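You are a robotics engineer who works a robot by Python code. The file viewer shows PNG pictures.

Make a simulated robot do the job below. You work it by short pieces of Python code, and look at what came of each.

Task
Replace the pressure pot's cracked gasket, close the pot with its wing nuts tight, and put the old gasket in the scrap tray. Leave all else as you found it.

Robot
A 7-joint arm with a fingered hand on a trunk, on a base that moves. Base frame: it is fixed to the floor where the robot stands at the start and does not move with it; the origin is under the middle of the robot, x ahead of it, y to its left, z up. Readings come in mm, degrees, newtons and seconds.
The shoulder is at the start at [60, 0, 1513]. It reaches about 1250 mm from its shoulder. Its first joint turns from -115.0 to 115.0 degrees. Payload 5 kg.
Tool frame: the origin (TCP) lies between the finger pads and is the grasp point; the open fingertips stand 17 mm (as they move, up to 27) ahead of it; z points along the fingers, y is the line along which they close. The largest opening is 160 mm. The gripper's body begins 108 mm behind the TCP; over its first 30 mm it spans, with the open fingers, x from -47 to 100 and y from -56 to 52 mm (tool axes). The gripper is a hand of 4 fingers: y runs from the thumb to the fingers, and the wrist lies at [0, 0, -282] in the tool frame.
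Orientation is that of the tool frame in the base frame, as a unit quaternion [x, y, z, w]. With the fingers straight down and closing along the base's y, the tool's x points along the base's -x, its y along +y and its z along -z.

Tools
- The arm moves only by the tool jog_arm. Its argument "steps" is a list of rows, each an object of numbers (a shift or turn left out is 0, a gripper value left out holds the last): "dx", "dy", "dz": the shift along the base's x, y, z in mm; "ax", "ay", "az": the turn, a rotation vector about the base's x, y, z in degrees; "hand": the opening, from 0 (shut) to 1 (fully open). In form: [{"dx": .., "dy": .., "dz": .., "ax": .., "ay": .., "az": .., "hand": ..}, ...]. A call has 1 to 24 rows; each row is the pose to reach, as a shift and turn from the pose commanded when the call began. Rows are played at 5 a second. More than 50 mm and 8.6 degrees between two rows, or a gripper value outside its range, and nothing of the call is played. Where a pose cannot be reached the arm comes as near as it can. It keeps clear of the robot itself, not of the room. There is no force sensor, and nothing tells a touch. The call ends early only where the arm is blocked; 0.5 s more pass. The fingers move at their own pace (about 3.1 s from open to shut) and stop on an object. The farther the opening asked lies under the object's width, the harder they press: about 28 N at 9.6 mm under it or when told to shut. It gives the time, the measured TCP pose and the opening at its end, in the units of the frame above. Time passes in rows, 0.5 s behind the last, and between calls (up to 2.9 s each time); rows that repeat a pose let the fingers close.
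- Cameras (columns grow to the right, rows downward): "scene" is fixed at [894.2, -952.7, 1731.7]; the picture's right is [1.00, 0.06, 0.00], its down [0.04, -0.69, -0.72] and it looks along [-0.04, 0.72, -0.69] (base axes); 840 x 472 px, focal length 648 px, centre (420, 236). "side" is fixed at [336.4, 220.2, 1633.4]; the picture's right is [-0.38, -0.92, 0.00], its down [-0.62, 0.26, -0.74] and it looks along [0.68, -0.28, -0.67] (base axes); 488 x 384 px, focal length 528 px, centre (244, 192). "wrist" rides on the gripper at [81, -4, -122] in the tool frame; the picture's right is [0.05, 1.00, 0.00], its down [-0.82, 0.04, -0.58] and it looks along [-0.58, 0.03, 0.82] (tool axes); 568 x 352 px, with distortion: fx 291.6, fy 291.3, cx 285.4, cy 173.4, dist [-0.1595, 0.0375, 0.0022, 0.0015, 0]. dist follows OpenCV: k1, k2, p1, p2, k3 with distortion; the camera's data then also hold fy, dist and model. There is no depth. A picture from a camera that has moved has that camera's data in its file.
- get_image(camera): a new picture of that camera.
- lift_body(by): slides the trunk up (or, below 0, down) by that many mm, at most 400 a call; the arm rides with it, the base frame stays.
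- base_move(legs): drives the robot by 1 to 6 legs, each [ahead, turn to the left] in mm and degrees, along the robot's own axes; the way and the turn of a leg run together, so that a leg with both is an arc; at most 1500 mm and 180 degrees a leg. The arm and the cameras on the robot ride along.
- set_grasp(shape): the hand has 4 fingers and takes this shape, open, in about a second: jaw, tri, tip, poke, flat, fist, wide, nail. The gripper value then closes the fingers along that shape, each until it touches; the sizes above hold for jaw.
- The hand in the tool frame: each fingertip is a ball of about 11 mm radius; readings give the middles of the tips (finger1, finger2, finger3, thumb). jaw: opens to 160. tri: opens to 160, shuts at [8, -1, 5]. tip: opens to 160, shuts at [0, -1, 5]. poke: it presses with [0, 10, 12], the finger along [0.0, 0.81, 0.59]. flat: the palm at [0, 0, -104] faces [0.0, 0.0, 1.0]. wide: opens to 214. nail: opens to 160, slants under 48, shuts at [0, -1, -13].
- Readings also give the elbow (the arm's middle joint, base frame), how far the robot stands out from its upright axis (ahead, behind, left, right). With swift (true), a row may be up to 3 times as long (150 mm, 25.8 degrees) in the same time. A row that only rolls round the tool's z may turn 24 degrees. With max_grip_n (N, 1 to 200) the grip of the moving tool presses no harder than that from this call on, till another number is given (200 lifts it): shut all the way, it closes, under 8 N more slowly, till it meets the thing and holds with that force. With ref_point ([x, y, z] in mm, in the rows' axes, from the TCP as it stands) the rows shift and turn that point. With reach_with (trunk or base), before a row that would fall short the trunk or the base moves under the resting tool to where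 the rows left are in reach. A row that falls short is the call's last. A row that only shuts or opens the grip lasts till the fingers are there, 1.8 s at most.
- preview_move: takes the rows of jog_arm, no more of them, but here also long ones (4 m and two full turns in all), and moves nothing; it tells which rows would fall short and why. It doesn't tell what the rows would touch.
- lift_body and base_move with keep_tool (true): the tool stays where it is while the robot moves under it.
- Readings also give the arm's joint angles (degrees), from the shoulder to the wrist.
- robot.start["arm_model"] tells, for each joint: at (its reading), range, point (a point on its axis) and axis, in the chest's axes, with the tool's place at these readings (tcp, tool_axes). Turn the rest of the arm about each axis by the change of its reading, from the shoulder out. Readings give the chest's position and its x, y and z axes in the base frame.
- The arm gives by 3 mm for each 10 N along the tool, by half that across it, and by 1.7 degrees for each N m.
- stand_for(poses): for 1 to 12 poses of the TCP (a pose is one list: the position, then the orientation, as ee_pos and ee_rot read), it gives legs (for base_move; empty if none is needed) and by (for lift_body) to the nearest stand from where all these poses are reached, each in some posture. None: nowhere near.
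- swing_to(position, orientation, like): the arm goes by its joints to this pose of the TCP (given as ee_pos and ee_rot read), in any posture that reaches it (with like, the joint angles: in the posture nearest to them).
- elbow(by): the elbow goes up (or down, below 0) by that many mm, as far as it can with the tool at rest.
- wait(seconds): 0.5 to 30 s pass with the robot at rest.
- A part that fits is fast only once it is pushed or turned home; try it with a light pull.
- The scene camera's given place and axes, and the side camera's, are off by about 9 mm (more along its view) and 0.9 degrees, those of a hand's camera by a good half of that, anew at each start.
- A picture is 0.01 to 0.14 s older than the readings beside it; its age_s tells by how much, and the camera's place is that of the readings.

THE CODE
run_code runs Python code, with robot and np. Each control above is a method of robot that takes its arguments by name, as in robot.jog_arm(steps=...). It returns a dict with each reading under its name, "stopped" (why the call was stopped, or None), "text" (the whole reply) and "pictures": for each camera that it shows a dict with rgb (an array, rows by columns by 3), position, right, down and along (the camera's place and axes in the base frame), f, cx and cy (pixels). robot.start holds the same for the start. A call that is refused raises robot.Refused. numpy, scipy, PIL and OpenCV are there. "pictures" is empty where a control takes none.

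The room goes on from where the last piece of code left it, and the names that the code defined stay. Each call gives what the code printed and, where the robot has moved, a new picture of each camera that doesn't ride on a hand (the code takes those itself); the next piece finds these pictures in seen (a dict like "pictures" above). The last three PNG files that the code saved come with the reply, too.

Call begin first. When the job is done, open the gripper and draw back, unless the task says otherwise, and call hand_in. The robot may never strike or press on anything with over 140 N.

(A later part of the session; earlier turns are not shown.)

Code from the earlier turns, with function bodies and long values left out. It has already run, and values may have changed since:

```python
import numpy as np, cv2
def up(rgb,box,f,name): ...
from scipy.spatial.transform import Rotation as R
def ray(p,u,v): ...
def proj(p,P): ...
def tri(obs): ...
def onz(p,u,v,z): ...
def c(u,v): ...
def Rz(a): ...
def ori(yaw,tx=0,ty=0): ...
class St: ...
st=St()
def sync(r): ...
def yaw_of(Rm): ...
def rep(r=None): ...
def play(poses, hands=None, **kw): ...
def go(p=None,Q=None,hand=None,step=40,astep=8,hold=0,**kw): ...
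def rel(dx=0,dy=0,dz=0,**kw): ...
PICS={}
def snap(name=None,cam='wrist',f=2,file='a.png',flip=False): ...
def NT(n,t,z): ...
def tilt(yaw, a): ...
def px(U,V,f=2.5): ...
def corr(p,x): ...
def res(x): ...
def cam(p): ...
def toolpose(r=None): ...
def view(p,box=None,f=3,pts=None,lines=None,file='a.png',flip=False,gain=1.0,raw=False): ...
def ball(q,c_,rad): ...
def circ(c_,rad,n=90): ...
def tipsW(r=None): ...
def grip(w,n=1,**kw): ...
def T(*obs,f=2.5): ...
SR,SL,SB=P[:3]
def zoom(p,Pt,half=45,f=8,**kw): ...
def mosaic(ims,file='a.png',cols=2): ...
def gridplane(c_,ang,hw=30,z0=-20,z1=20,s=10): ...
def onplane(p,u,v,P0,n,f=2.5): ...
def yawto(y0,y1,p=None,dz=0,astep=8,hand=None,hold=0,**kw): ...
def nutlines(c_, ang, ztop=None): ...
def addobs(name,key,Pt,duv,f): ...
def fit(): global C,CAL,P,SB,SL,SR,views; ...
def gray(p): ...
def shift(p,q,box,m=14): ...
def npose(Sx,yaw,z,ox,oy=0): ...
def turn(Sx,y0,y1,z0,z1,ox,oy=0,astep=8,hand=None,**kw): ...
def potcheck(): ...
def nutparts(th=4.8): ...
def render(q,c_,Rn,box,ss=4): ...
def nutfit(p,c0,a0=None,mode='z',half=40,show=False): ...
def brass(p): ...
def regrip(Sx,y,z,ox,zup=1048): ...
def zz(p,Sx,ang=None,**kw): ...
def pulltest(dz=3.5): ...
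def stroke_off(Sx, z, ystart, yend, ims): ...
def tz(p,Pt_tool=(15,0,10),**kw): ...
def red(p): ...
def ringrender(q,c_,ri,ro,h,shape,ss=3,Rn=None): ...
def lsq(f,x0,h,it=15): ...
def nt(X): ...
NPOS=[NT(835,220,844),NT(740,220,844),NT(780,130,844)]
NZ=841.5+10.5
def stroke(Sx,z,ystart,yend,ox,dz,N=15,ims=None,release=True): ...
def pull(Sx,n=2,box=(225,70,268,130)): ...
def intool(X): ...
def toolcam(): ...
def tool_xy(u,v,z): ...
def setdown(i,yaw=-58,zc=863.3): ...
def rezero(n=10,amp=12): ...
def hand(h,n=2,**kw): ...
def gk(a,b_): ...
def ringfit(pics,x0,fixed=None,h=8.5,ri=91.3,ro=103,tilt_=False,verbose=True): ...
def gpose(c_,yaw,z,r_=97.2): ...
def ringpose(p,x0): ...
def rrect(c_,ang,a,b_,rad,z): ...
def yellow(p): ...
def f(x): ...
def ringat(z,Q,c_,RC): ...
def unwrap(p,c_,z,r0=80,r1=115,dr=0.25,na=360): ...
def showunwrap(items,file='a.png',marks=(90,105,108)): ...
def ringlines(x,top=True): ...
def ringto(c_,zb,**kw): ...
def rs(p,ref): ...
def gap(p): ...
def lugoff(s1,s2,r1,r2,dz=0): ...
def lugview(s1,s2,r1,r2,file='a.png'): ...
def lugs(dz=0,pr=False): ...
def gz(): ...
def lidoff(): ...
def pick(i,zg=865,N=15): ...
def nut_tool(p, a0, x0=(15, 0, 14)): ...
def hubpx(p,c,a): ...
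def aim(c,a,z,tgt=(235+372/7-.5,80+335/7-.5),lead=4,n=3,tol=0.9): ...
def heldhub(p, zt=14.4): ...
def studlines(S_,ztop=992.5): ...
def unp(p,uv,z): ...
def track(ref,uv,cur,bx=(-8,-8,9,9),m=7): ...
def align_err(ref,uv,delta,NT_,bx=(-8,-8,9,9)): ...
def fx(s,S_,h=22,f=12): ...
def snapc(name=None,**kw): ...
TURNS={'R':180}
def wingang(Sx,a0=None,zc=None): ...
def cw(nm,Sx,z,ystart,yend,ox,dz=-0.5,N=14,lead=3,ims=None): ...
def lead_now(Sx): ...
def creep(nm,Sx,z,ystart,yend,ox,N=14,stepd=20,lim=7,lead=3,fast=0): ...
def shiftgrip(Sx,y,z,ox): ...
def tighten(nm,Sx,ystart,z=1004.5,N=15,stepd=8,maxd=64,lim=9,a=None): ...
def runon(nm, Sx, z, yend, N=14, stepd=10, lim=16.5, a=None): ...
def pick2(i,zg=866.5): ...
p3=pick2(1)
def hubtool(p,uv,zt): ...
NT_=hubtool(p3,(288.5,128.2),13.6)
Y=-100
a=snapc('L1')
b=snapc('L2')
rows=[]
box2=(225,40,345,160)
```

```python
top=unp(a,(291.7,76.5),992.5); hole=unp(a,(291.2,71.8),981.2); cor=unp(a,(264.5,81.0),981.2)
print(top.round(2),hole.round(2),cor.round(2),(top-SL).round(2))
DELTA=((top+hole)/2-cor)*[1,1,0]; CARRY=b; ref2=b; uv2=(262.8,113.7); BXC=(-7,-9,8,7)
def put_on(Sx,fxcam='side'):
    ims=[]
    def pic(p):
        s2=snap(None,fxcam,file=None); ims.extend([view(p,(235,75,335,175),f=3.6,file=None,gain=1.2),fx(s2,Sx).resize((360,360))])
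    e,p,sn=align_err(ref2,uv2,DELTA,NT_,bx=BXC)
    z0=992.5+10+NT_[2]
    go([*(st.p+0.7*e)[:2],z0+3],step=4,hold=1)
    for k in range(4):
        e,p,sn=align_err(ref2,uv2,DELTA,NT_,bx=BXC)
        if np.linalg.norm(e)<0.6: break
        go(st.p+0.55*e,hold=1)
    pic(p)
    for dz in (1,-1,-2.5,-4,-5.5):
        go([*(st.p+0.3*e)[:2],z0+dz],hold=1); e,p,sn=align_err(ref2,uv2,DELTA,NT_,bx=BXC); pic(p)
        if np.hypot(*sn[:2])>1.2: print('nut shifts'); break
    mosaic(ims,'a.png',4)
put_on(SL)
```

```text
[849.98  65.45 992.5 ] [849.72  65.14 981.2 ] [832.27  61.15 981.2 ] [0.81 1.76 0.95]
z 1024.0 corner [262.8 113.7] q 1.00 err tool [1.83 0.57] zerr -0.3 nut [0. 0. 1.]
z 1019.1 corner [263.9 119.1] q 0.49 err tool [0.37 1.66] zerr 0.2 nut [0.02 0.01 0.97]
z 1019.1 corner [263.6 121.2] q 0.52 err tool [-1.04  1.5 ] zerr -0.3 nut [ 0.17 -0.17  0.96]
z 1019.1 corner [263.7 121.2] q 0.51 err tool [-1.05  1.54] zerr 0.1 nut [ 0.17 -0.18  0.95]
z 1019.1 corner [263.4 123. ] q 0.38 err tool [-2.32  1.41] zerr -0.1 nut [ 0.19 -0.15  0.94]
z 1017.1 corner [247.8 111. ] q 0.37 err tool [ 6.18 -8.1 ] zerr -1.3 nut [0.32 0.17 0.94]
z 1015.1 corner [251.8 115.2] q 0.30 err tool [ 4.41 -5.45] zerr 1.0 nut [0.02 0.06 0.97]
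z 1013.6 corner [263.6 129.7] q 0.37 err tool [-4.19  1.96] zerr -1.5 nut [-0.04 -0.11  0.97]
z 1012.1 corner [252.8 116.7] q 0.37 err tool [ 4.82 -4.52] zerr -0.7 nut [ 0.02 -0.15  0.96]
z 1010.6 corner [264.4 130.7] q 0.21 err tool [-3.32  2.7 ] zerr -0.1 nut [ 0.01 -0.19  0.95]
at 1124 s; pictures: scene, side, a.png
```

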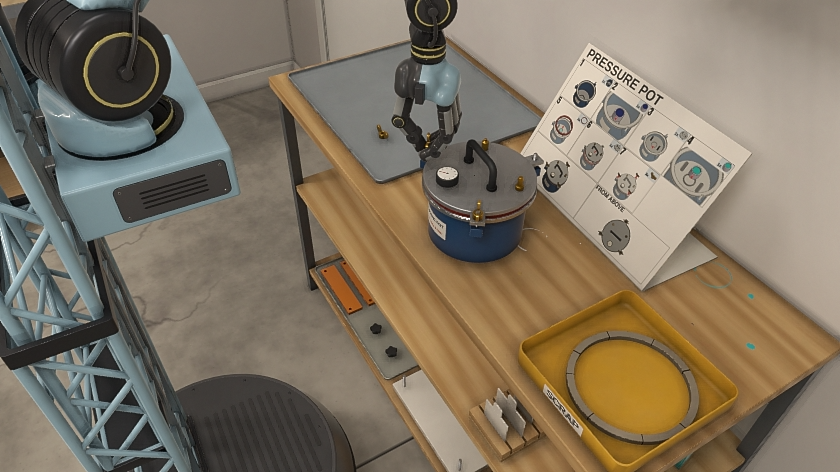

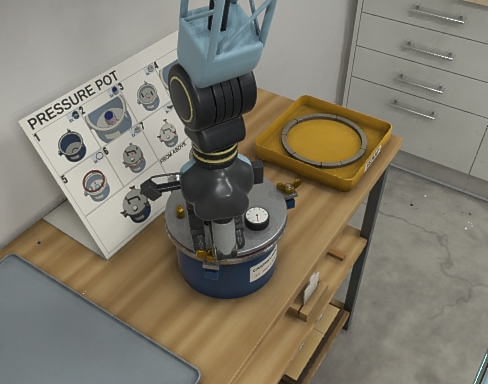

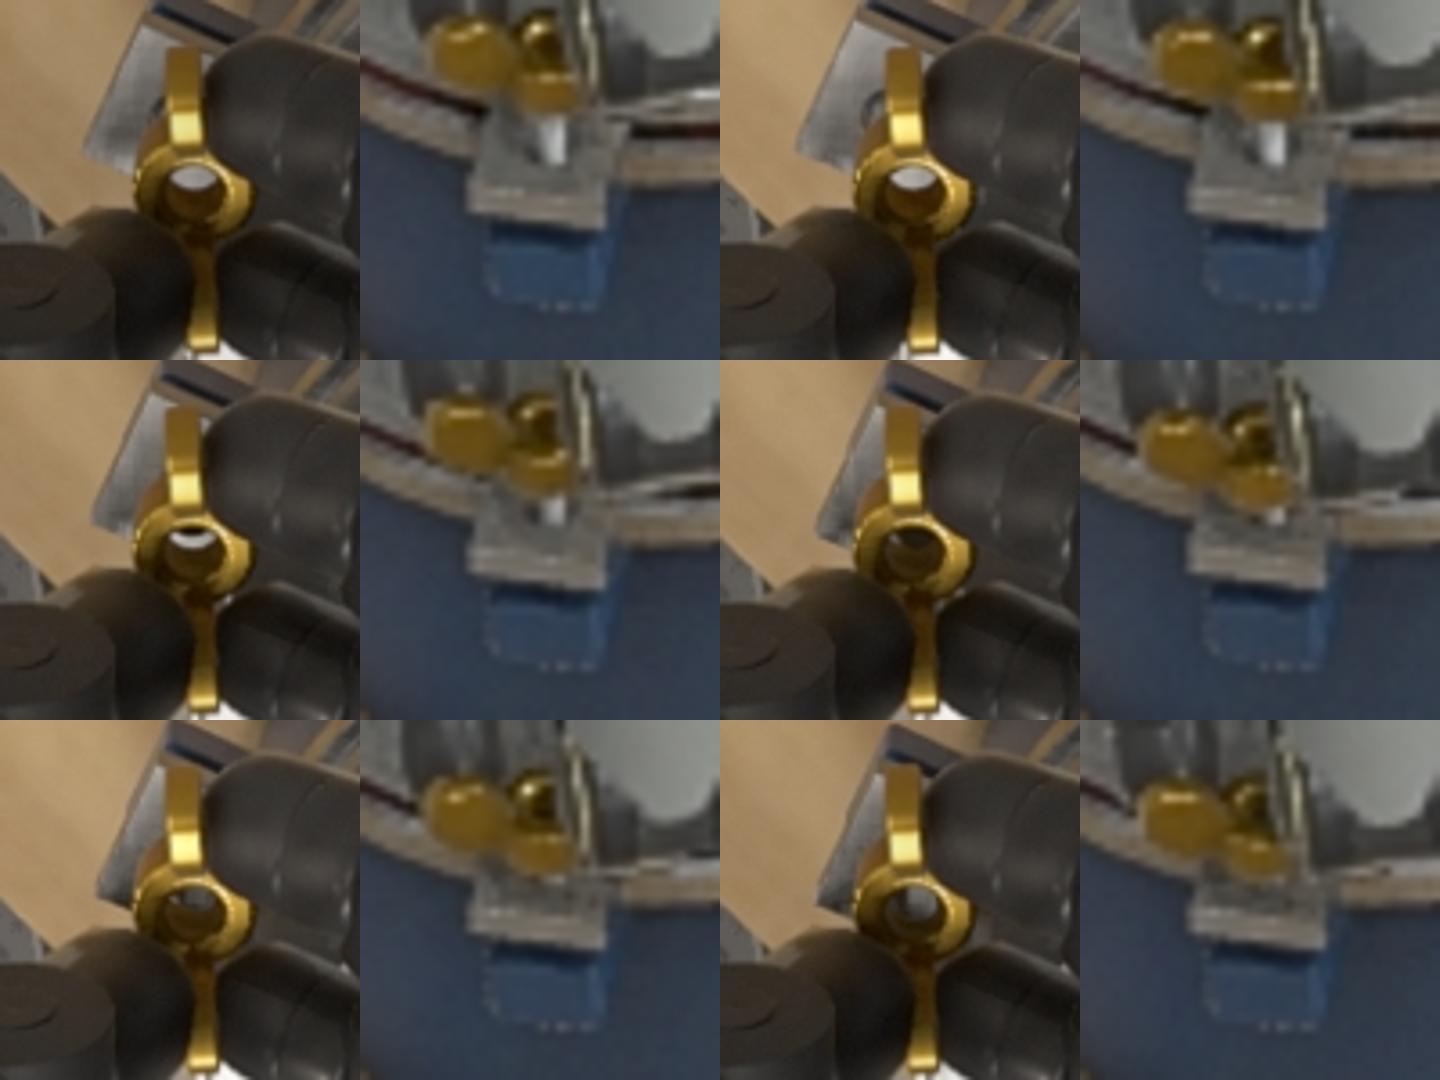

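```python
p=snapc()
S_=unp(p,(261.7,125.9),981.2)+DELTA; e=(S_-(st.p+st.R.apply(NT_)))*[1,1,0]; print(st.R.inv().apply(e), st.p+st.R.apply(NT_), SL); rep()
s2=snap(None,'side',file=None); s1=snap(None,'scene',file=None)
mosaic([view(p,(245,80,335,170),f=8,file=None,gain=1.5,lines=studlines(np.array([*S_[:2],0]))[:1]),view(p,(245,80,335,170),f=8,file=None,gain=1.5),fx(s1,SL),fx(s2,SL)],'a.png',2); potcheck()
```

```text
[-0.19449628  0.99105733  0.        ] [848.83547344  65.50120455 997.        ] [849.17285406  63.68734206 991.5544928 ]
t 1123.5 pos [845.9, 49.3, 1010.5] err [ 0.4 -0.4 -0.1] yaw -100.1 rerr [-0.2  0.1 -0.1] w 0.1 J [-19.2, 36.8, -15.7, 128.1, 30.2, 18.8, 19.7]  
pot shift px scene [ 0.2  -0.08  0.94] side [-0.28 -0.06  0.95]
at 1124 s; pictures: a.png
```

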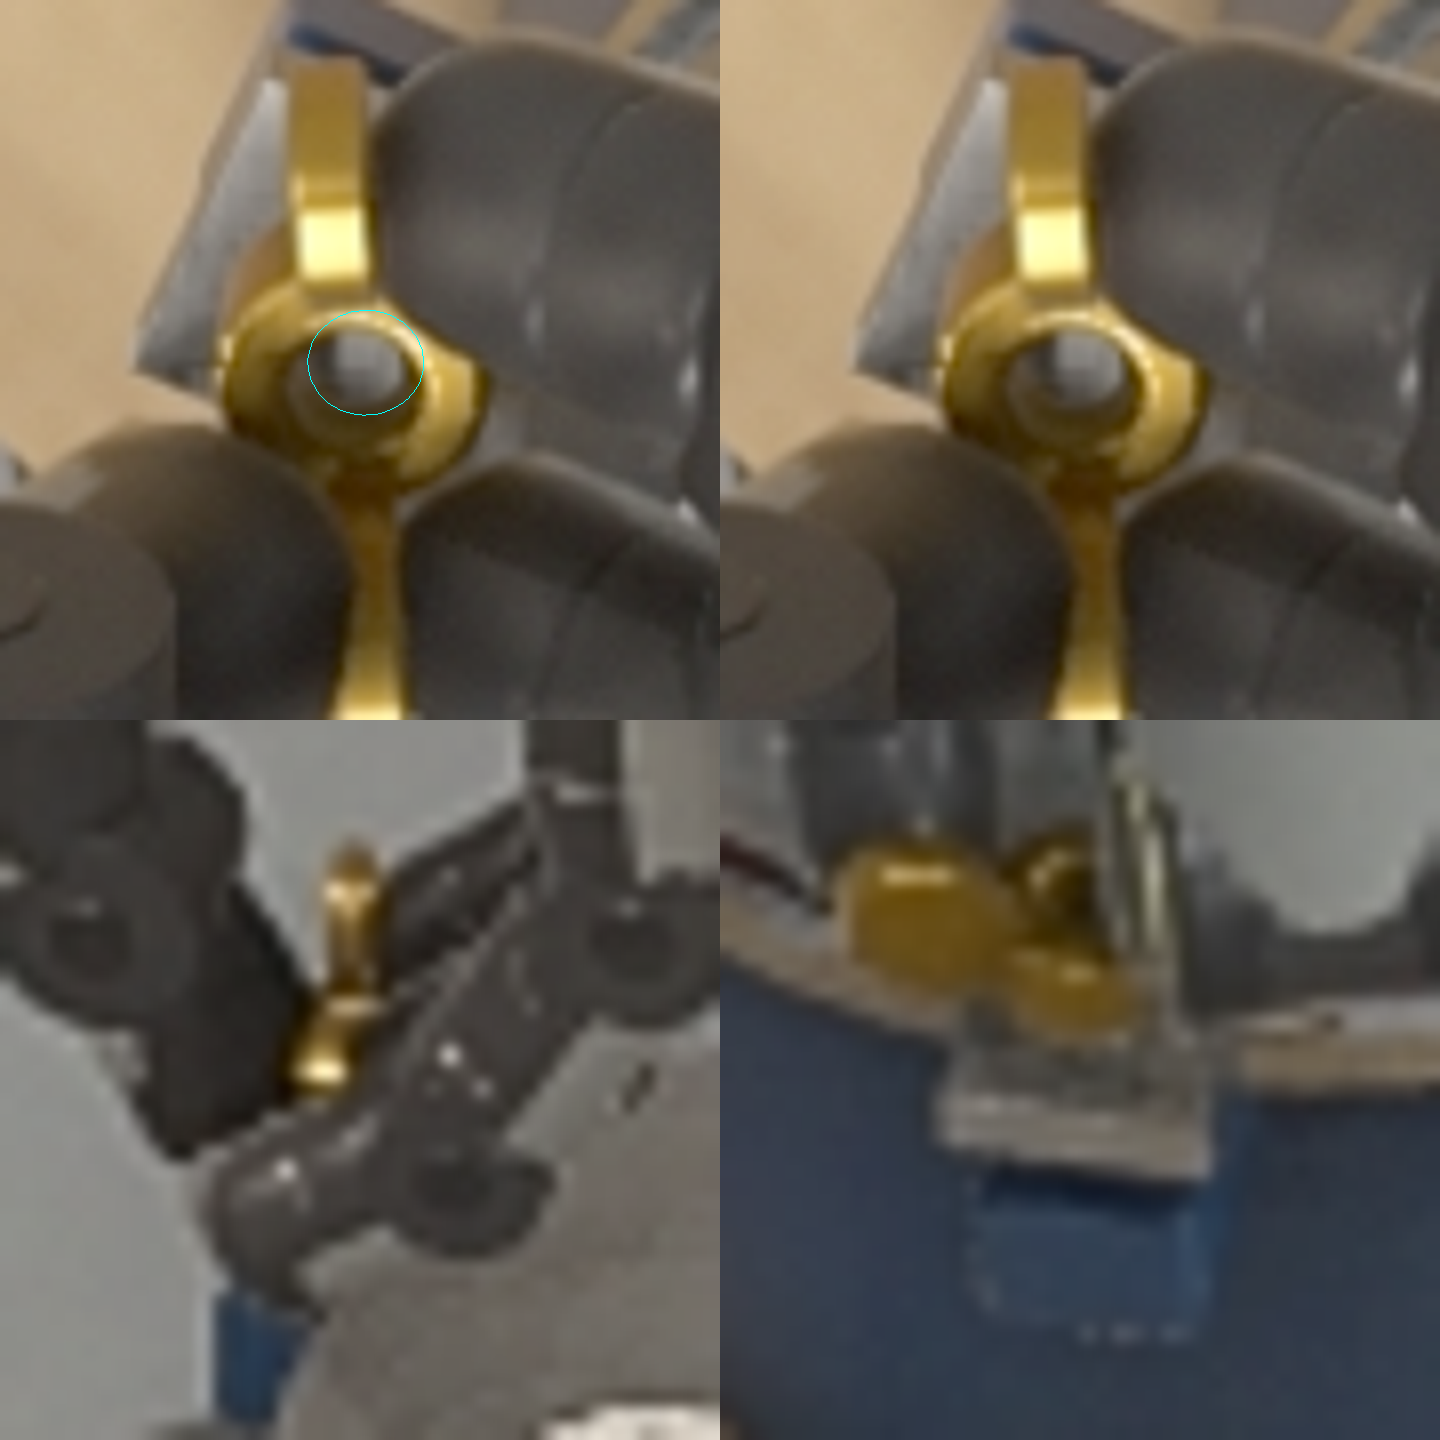

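```python
ims=[]
go(st.p+st.R.apply([-0.3,0.7,0])+[0,0,-1.8],hold=1)
for z in (1007.5,1006.4):
    go([st.p[0],st.p[1],z],hold=1); p=snapc(); print(z,'zerr %.1f'%(st.r['ee_pos'][2]-z),shift(CARRY,p,(276,88,292,118),m=6)); ims.append(view(p,(225,65,345,185),f=4,file=None,gain=1.2))
off=st.R.inv().apply(SL-st.p); ox,oy=(off[0]+NT_[0])/2,(off[1]+NT_[1])/2; print(off,ox,oy)
for y0,y1,z0,z1 in ((-100,-160,1006.4,1006.4),(-160,-220,1006.4,1006.2),(-220,-282,1006.2,1006.0)):
    turn(SL,y0,y1,z0,z1,ox,oy,astep=6); rep(); p=snapc(); ims.append(view(p,(225,65,345,185),f=4,file=None,gain=1.2))
TURNS['L']=182
rel(dz=1.2,hold=1); i2=pull(SL,2,box=(228,80,275,122)); rel(dz=-4,hold=1); rep()
mosaic(ims+[i2[1].resize((480,480))],'a.png',3)
```

```text
1007.5 zerr 0.7 [ 0.29 -0.23  0.95]
1006.4 zerr 1.5 [ 0.72 -0.14  0.94]
[14.68707127  0.51016963 14.8455072 ] 15.40093143487859 0.5365551500505921
t 1127.4 pos [835.6, 58.3, 1006.6] err [ 1.1 -0.6  0.2] yaw -160.0 rerr [-0.1 -0.2  0. ] w 0.1 J [-31.6, 39.6, -28.0, 128.7, 50.2, 22.6, 63.2]  
t 1129.7 pos [838.4, 73.3, 1006.7] err [ 0.7 -0.7  0.5] yaw 139.9 rerr [-0.3 -0.  -0.1] w 0.1 J [-43.9, 45.8, -42.1, 127.0, 63.5, 32.2, 114.2]  
t 1132.3 pos [851.5, 79.0, 1006.0] err [-1.4  0.4  0. ] yaw 78.2 rerr [-0.2  0.1  0.2] w 0.1 J [-49.9, 52.2, -51.5, 124.9, 70.1, 41.1, 171.5]  
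  pull 2 rise 1.8 err -1.2 nut [ 0.04 -0.26  0.99] lug [-0.02 -0.15  1.  ]
  pull 4 rise 2.1 err -2.9 nut [-0.12 -1.31  0.98] lug [-0.08 -0.7   0.99]
t 1135.1 pos [851.2, 77.6, 1008.1] err [-1.7 -1.   0.9] yaw 78.1 rerr [-0.1  0.1  0.1] w 0.1 J [-49.8, 52.1, -51.4, 124.9, 70.0, 41.1, 171.5]
at 1135 s; pictures: scene, side, a.png
```

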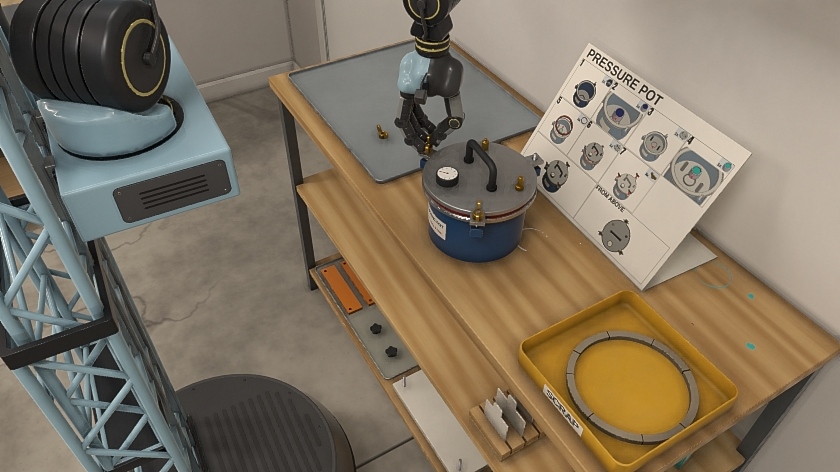

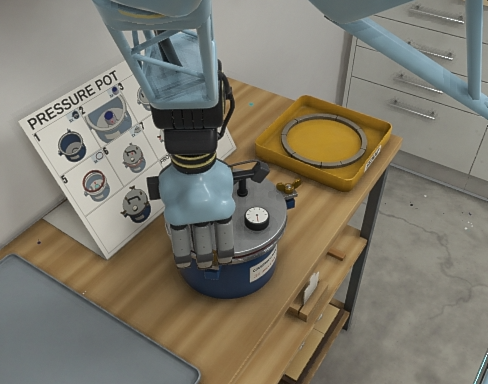

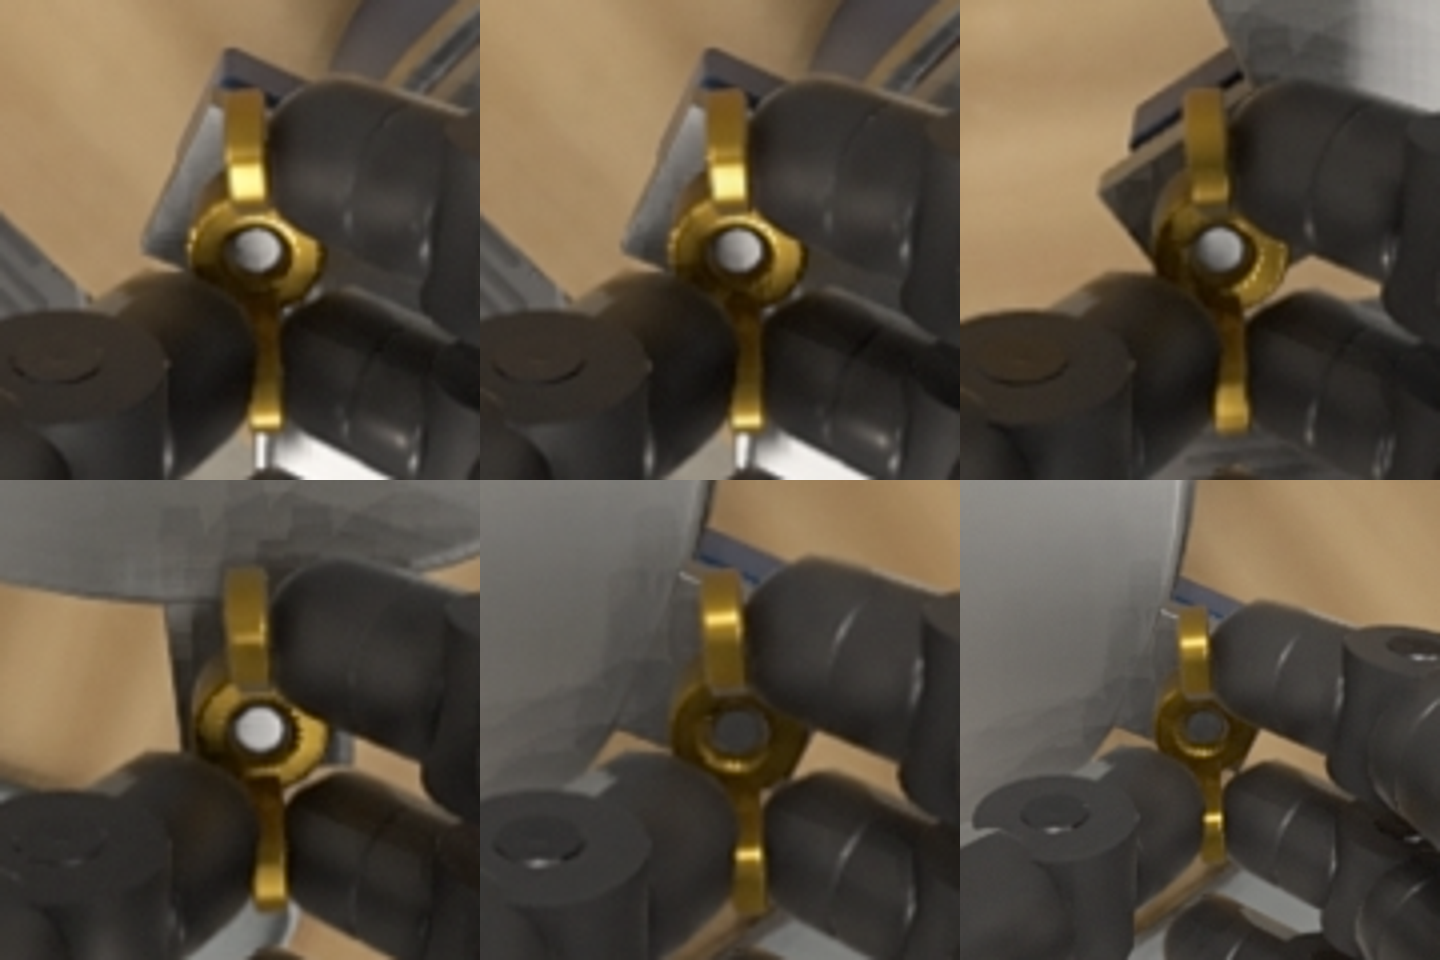

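```python
grip(30,2); st.ox=15; ims=[]
for k in range(4):
    lag=cw('L',SL,1006.6-0.5*k,-95,-279,15,ims=ims)
    if lag>15: break
mosaic(ims,'a.png',4); potcheck()
```

```text
L grip -96 -> -279 nut turned 175 total 357 ang 91.4 hubz 990.0 fit 147 err [-0.2  0.2  1.1] J [-50.1, 52.5, -51.8, 125.0, 70.7, 41.5, 168.3]
L grip -92 -> -279 nut turned 179 total 537 ang 92.0 hubz 988.2 fit 139 err [ 0.3 -0.1  0.3] J [-49.7, 52.3, -51.2, 125.0, 70.8, 41.0, 168.3]
L grip -91 -> -279 nut turned 181 total 717 ang 91.4 hubz 989.0 fit 140 err [-1.3 -0.3  0. ] J [-49.0, 51.4, -50.0, 125.0, 69.5, 39.7, 169.5]
L grip -92 -> -279 nut turned 181 total 898 ang 90.7 hubz 988.1 fit 138 err [-0.7 -0.5  0. ] J [-48.2, 50.9, -49.2, 125.0, 69.0, 39.3, 169.7]
pot shift px scene [ 0.08 -0.17  0.93] side [-0.48  0.24  0.84]
at 1199 s; pictures: scene, side, a.png
```

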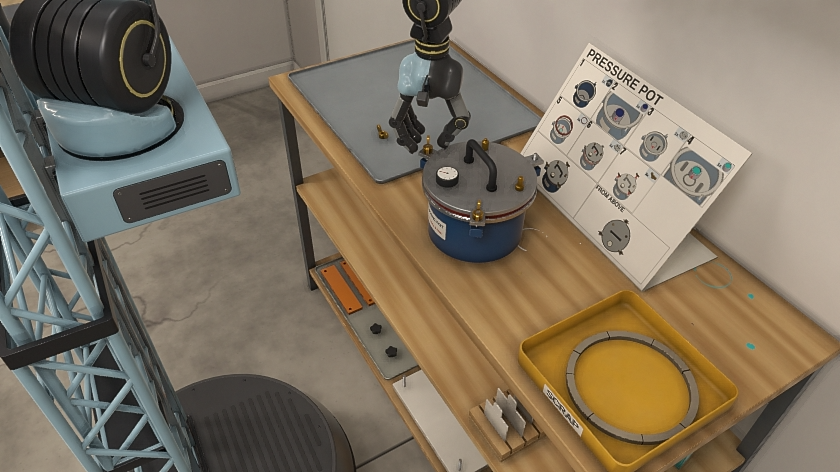

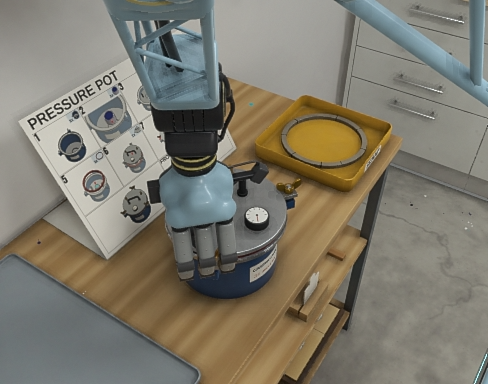

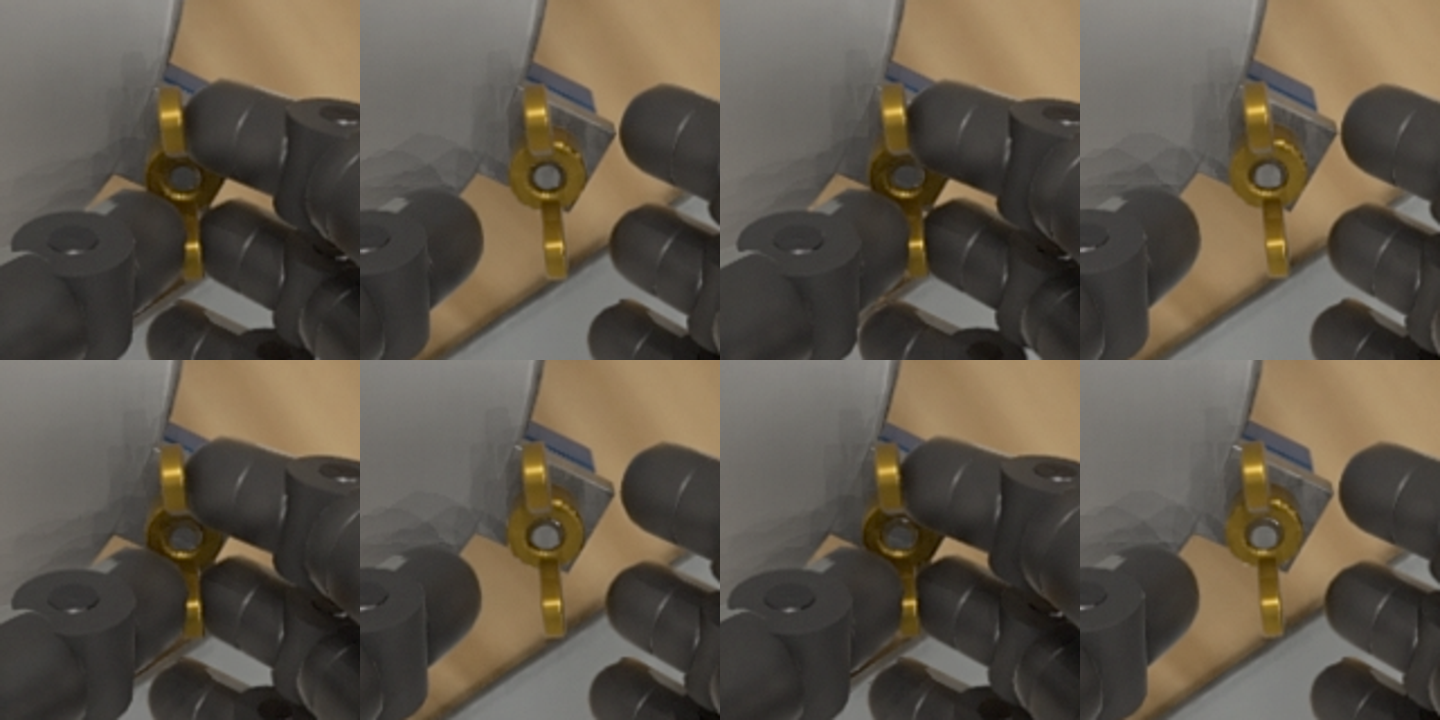

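```python
def nextstroke(nm,Sx,z,ystart,yend,stepd=15):
    a,c_,e,p=wingang(Sx,st.yaw+8); y0=ystart+((a-4-ystart+90)%180-90); assert abs(y0-ystart)<30
    regrip(Sx,y0,z,15); st.yaw=y0
    return runon(nm,Sx,z,yend,stepd=stepd,lim=15.5)
s=nextstroke('L',SL,1005,-95,-279,stepd=18)
if not s: s=nextstroke('L',SL,1004.7,-95,-279,stepd=12)
potcheck()
```

```text
lead0 8.9
 yaw -111 lead 13.0 wing 81.9 rerr [-0.1 -0.2 -0.2] err [ 0.8  0.6 -0.5] w 0.4
 yaw -129 lead 14.4 wing 65.3 rerr [-0.3 -0.3  0.1] err [ 1.  -0.5  0.4] w 0.4
 yaw -147 lead 13.4 wing 46.2 rerr [ 0.  -0.1 -0.1] err [0.5 0.1 0.8] w 0.0
 yaw -165 lead 13.7 wing 28.5 rerr [-0.2 -0.1 -0.1] err [ 0.7  0.3 -0.4] w 0.0
 yaw -183 lead 13.6 wing 10.4 rerr [0.  0.1 0.2] err [ 0.9 -1.2 -0.7] w 0.0
 yaw -201 lead 13.0 wing 171.9 rerr [-0.2 -0.1 -0.1] err [ 0.4 -1.1 -0.4] w 0.0
 yaw -219 lead 13.7 wing 154.5 rerr [-0.1 -0.2 -0.3] err [-0.6  0.  -0.2] w 0.0
 yaw -237 lead 13.3 wing 136.1 rerr [-0.4 -0.   0.2] err [-0.2 -0.7 -0.6] w 0.0
 yaw -255 lead 13.0 wing 117.8 rerr [-0.3  0.   0. ] err [ 0.8 -0.6  0.5] w 0.0
 yaw -273 lead 13.7 wing 100.5 rerr [-0.2  0.  -0.1] err [-0.3 -0.2 -0.4] w 0.0
 yaw -279 lead 12.7 wing 93.7 rerr [-0.2  0.3  0.1] err [ 0.7 -0.4 -0.4] w 0.0
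L nut turned 177 of 186 total 1075 ang 93.8 stalled False
lead0 9.7
 yaw -102 lead 14.4 wing 92.1 rerr [-0.2  0.   0.2] err [ 0.9 -0.9 -0.8] w 0.8
 yaw -114 lead 14.3 wing 80.1 rerr [ 0.  -0.3  0.1] err [ 1.2 -0.8  0.2] w 1.1
 yaw -126 lead 14.9 wing 68.7 rerr [-0.1 -0.2 -0. ] err [ 1.1  0.2 -0.8] w 1.4
 yaw -138 lead 14.9 wing 56.6 rerr [ 0.1 -0.2 -0.2] err [-0.4 -0.7  0.1] w 1.2
 yaw -150 lead 15.2 wing 44.9 rerr [-0.1 -0.1 -0.1] err [ 0.6 -1.1  0.1] w 0.9
 yaw -162 lead 15.3 wing 33.1 rerr [-0.3 -0.2 -0.1] err [1.7 0.1 0.1] w 0.9
 yaw -174 lead 17.4 wing 23.2 rerr [ 0.  -0.2  0.1] err [-0.  -1.5  0. ] w 0.1
L nut turned 70 of 84 total 1145 ang 23.5 stalled True
pot shift px scene [0.13 0.01 0.93] side [-0.26 -0.01  0.91]
at 1238 s; pictures: scene, side, a.png
```

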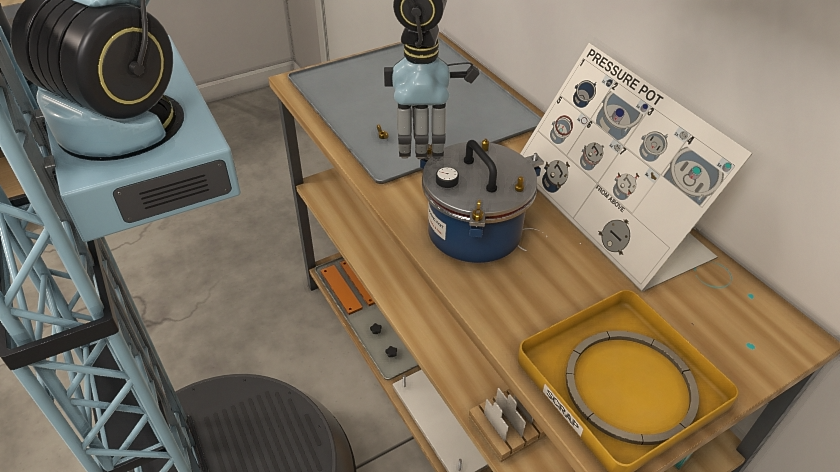

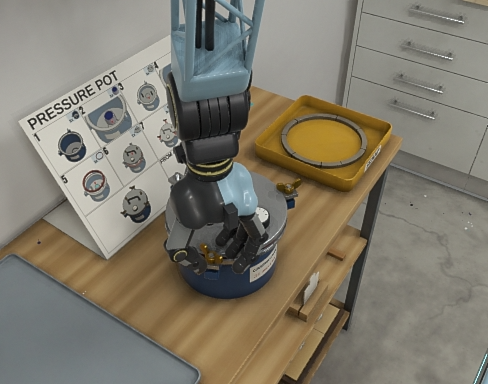

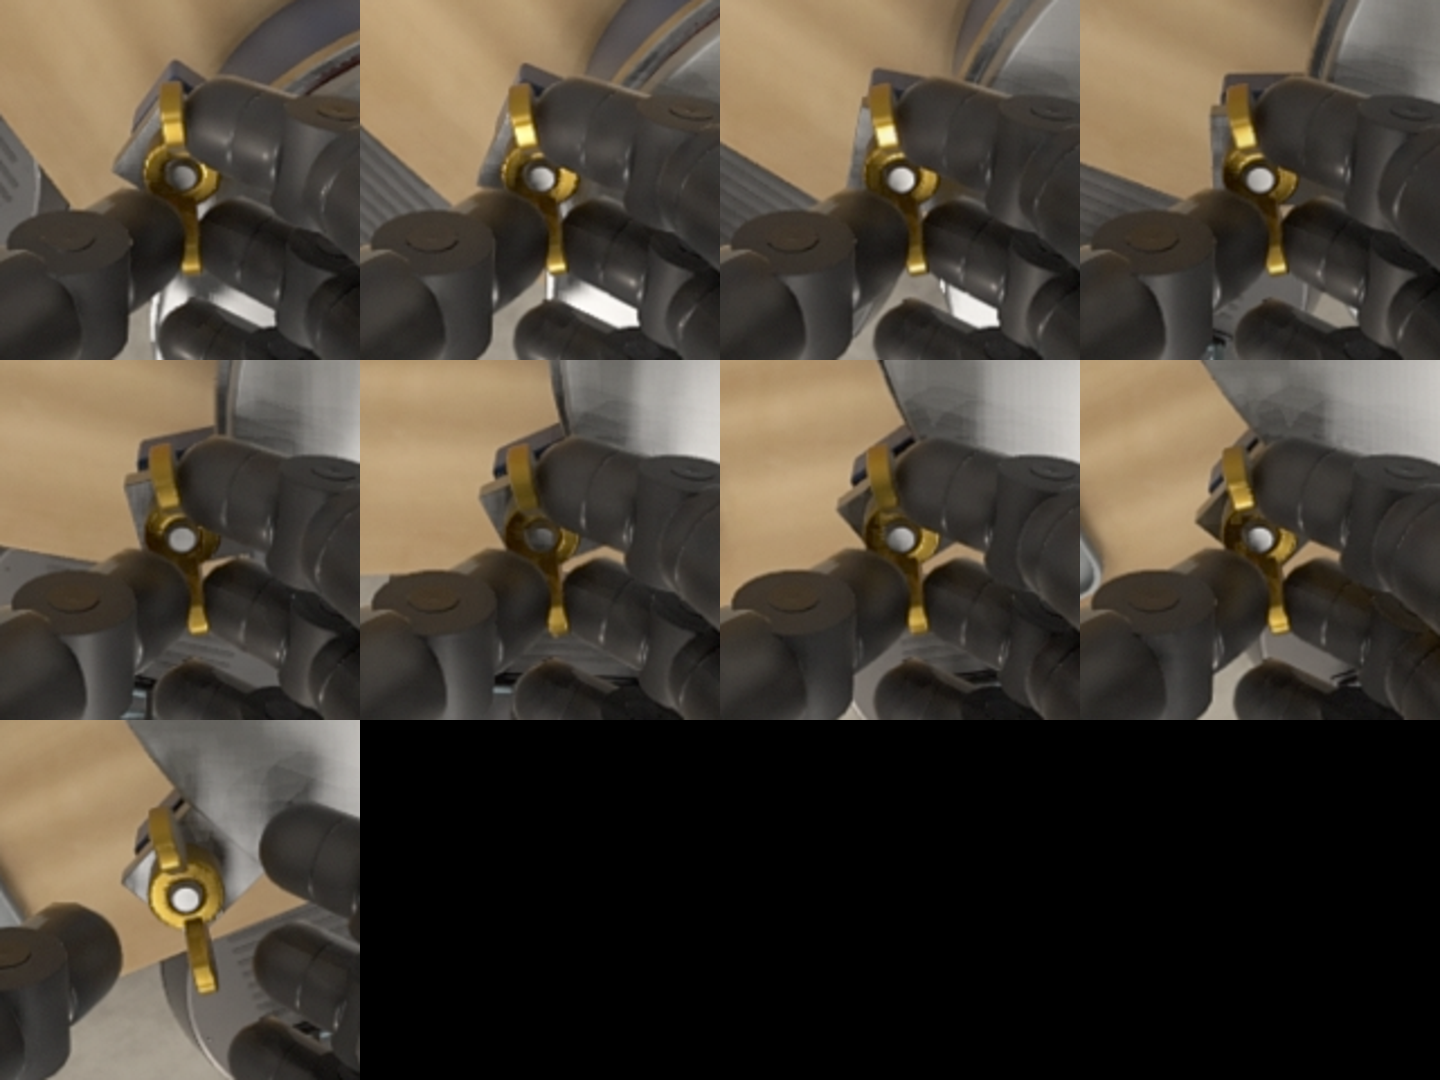

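```python
p3=pick2(2)
```

```text
t 1245.3 pos [740.8, 286.9, 898.6] err [-0.1 -1.1 -1.4] yaw -56.1 rerr [ 0.   0.  -0.1] w 29.2 J [-33.6, 53.6, -4.5, 108.4, 11.5, 18.4, 18.1]  
nut [732.2 300.8 852. ] 126.3 161
nut [731.8 301.2 852. ] 126.3 185
hub px err [-3.   1.4] lead 3.3 zerr 0.6
hub px err [0.1 1.1] lead 3.2 zerr 0.7
t 1250.5 pos [738.8, 287.5, 867.4] err [-1.   0.2  0.9] yaw -57.4 rerr [-0.1  0.1  0.3] w 0.2 J [-33.4, 57.0, -4.1, 107.0, 12.2, 16.4, 18.7]  
slip [-0.25  0.22  0.83]
at 1252 s; pictures: scene, side, a.png
```

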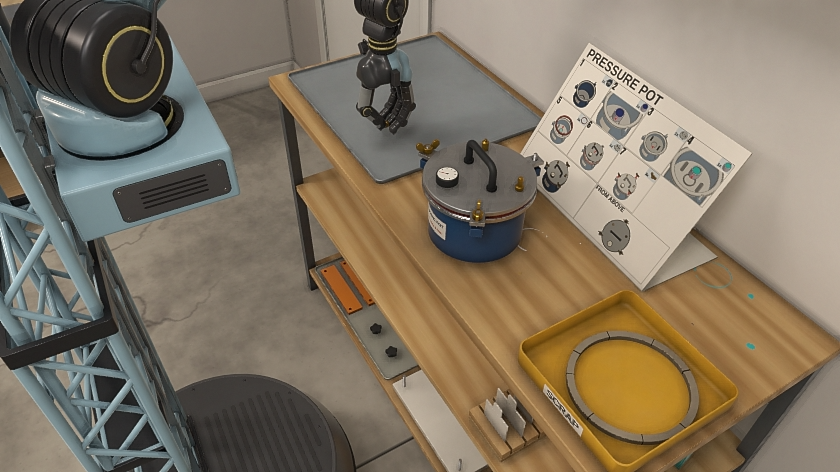

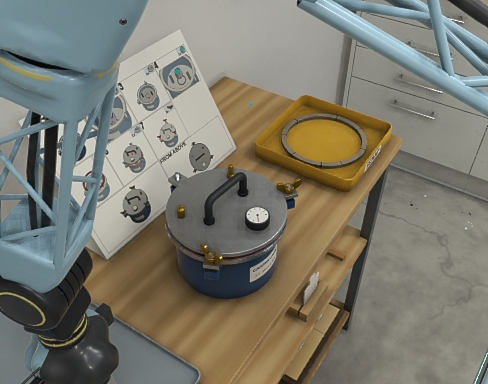

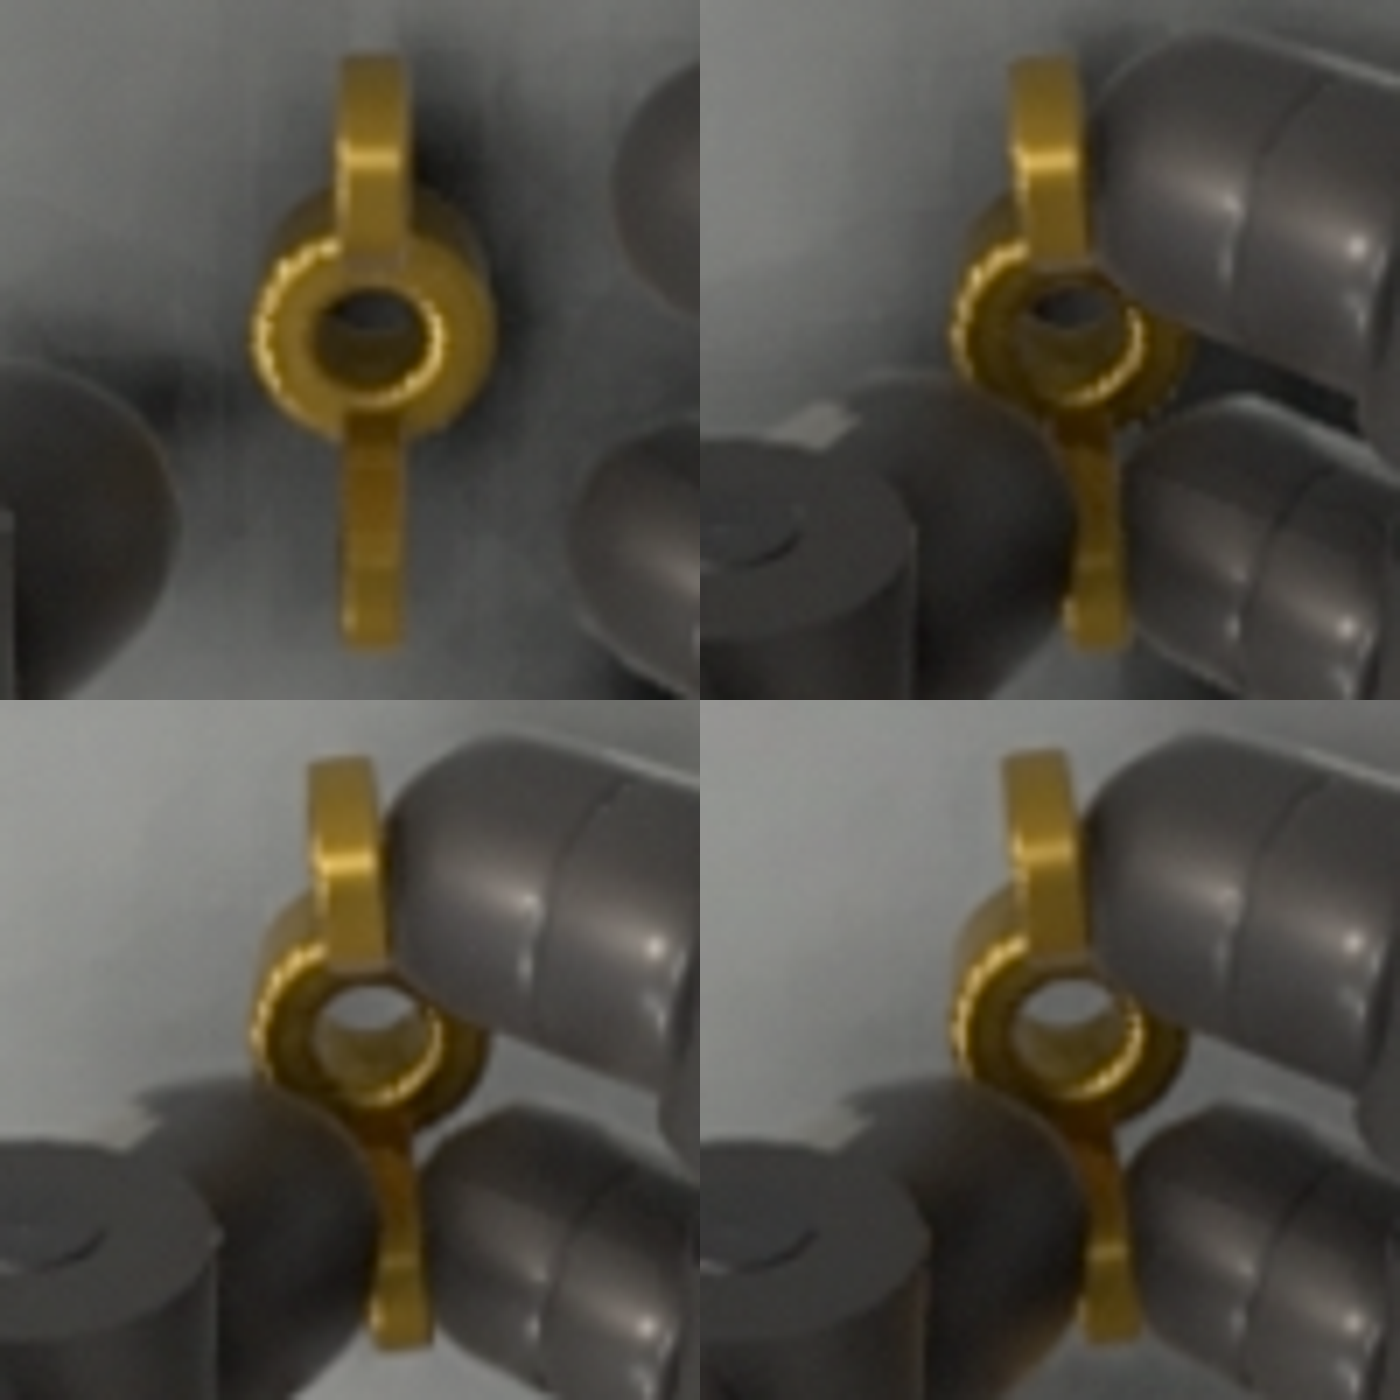

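```python
NT_=hubtool(p3,(287.6,127.9),14.3); print(NT_)
go([st.p[0],st.p[1],1090],step=25)
Y=70
yawto(st.yaw,Y,p=npose(SB,Y,1090,NT_[0],NT_[1])[0],astep=8); rep()
go(*npose(SB,Y,1036,NT_[0]+18,NT_[1]),step=15,hold=2); rep(); a=snapc('B1')
go(*npose(SB,Y,1022,NT_[0],NT_[1]),step=6,hold=2); rep(); b=snapc('B2')
box2=(225,40,345,160)
mosaic([view(x,box2,f=6,file=None,gain=1.2,lines=L_) for x in (a,b) for L_ in (None,studlines(SB))],'a.png',2)
```

```text
[15.91592421  0.08604788 14.3       ]
t 1258.1 pos [1062.5, 73.2, 1091.2] err [1.3 0.8 1.2] yaw 70.0 rerr [-0.   0.3  0. ] w 0.1 J [20.2, 42.7, 22.6, 98.8, -22.3, 43.1, -114.6]  
t 1259.4 pos [1068.5, 89.0, 1036.1] err [ 1.1 -0.4  0.1] yaw 69.8 rerr [-0.2  0.  -0.2] w 0.1 J [17.5, 48.0, 20.6, 96.6, -24.2, 39.9, -112.2]  
t 1260.6 pos [1060.9, 72.5, 1022.2] err [-0.3  0.1  0.2] yaw 69.8 rerr [-0.1 -0.1 -0.2] w 0.1 J [18.3, 48.1, 20.0, 99.0, -25.0, 37.4, -112.3]
at 1261 s; pictures: scene, side, a.png
```

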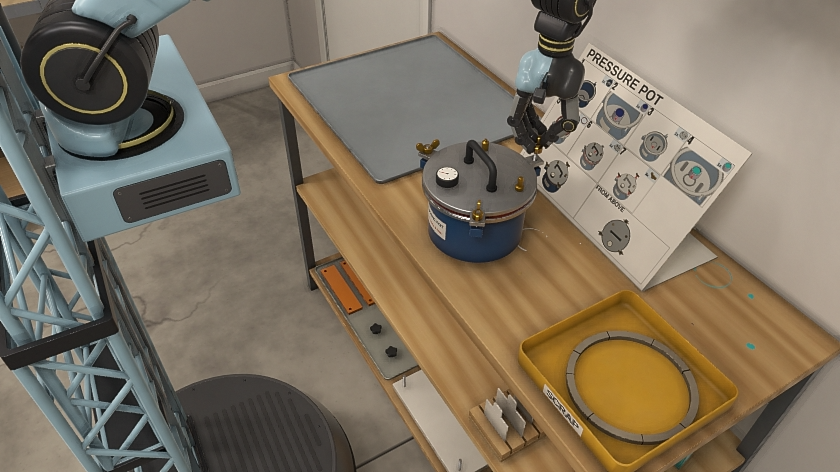

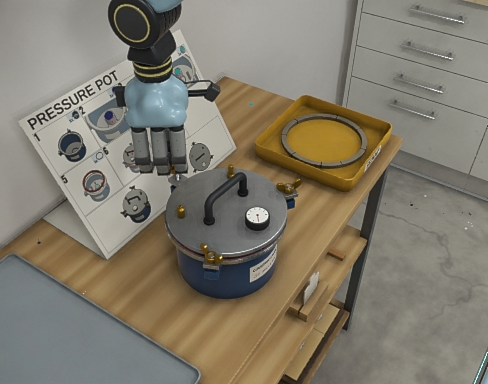

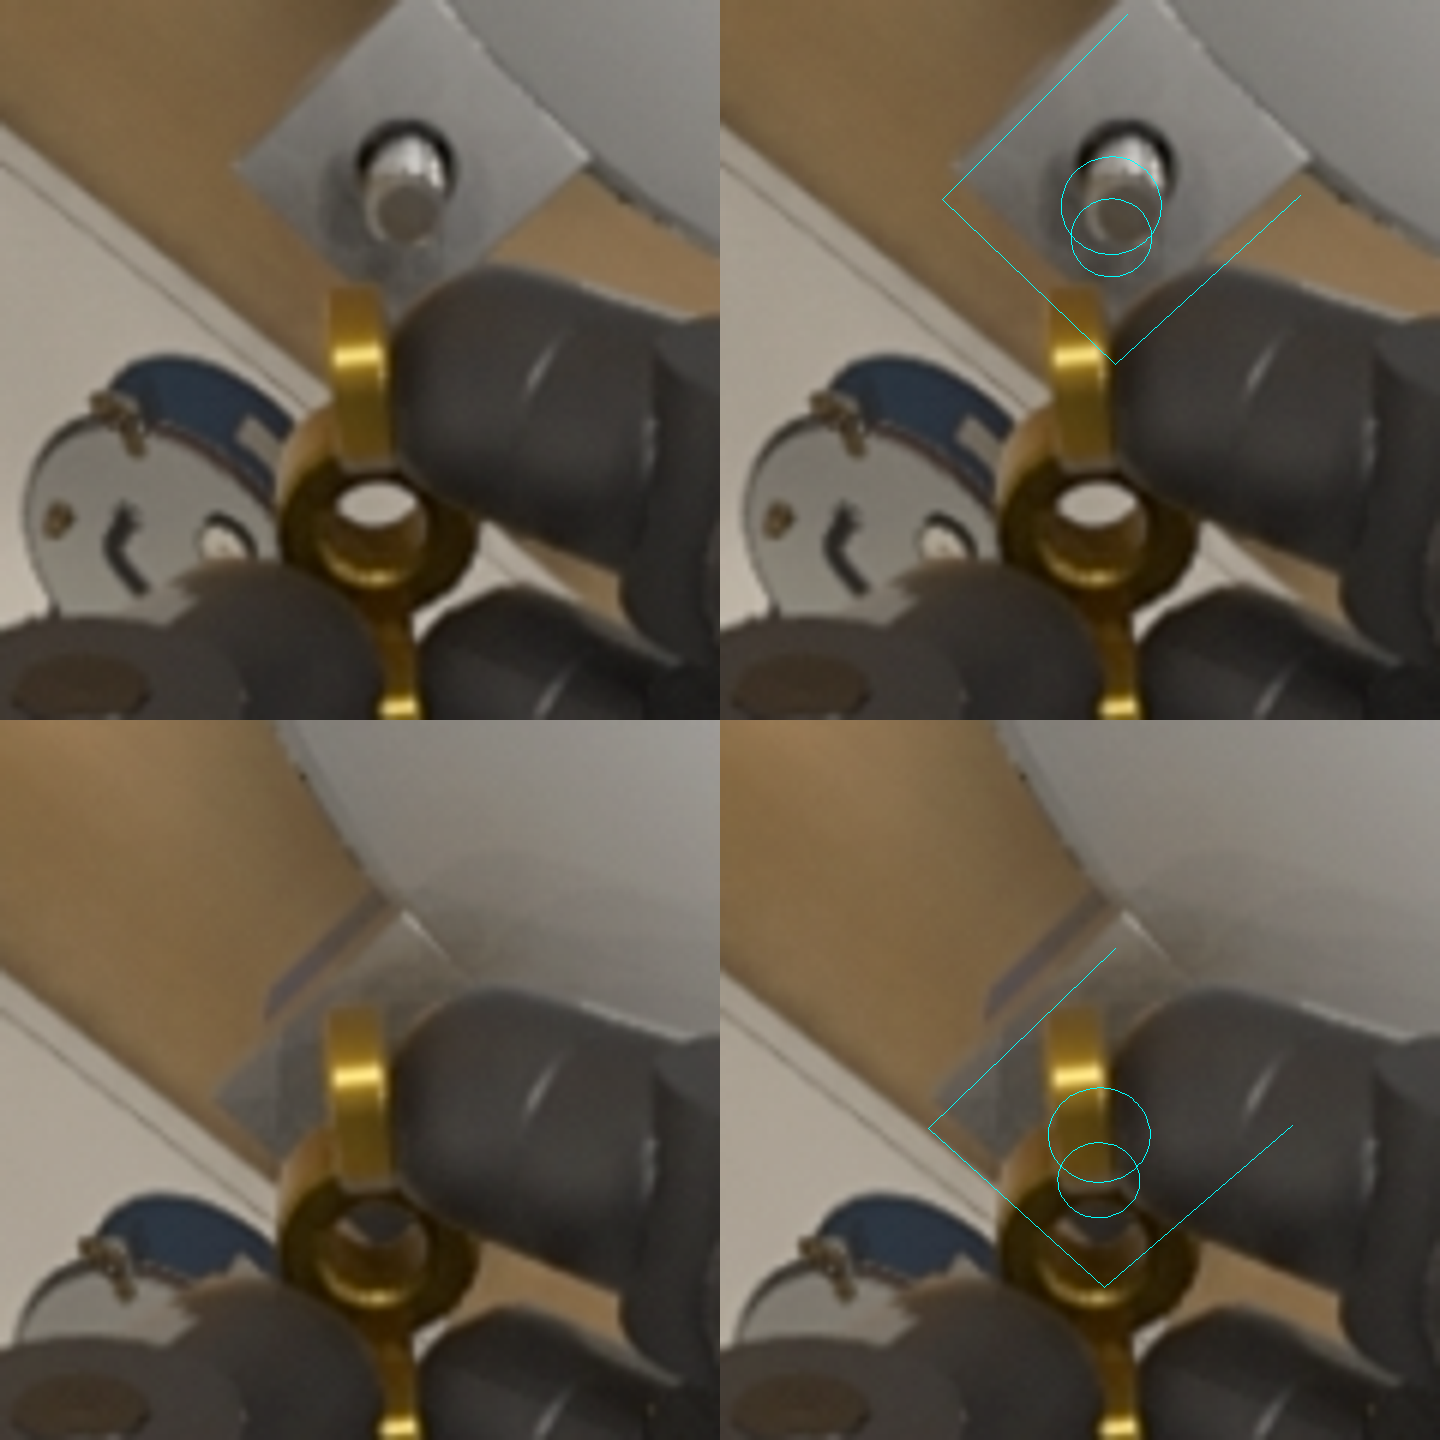

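```python
g,v,s1,s2=lidoff(); potcheck()
r1,r2=PICS['lid_back_scene'],PICS['lid_back_side']
mosaic([view(s1,(412,128,552,238),f=5,file=None,gain=1.2),view(r1,(412,128,552,238),f=5,file=None,gain=1.2),view(s2,(160,160,310,280),f=4.66,file=None,gain=1.2),view(r2,(160,160,310,280),f=4.66,file=None,gain=1.2)],'a.png',2)
lugview(s1,s2,r1,r2,'b.png')
```

```text
z 1022.0 gauge [-0.45 -0.94  0.01] valve [-0.66 -1.24  0.41] err [-0.3  0.1  0.2]
pot shift px scene [0.14 0.01 0.93] side [-0.27 -0.01  0.95]
at 1261 s; pictures: a.png, b.png
```

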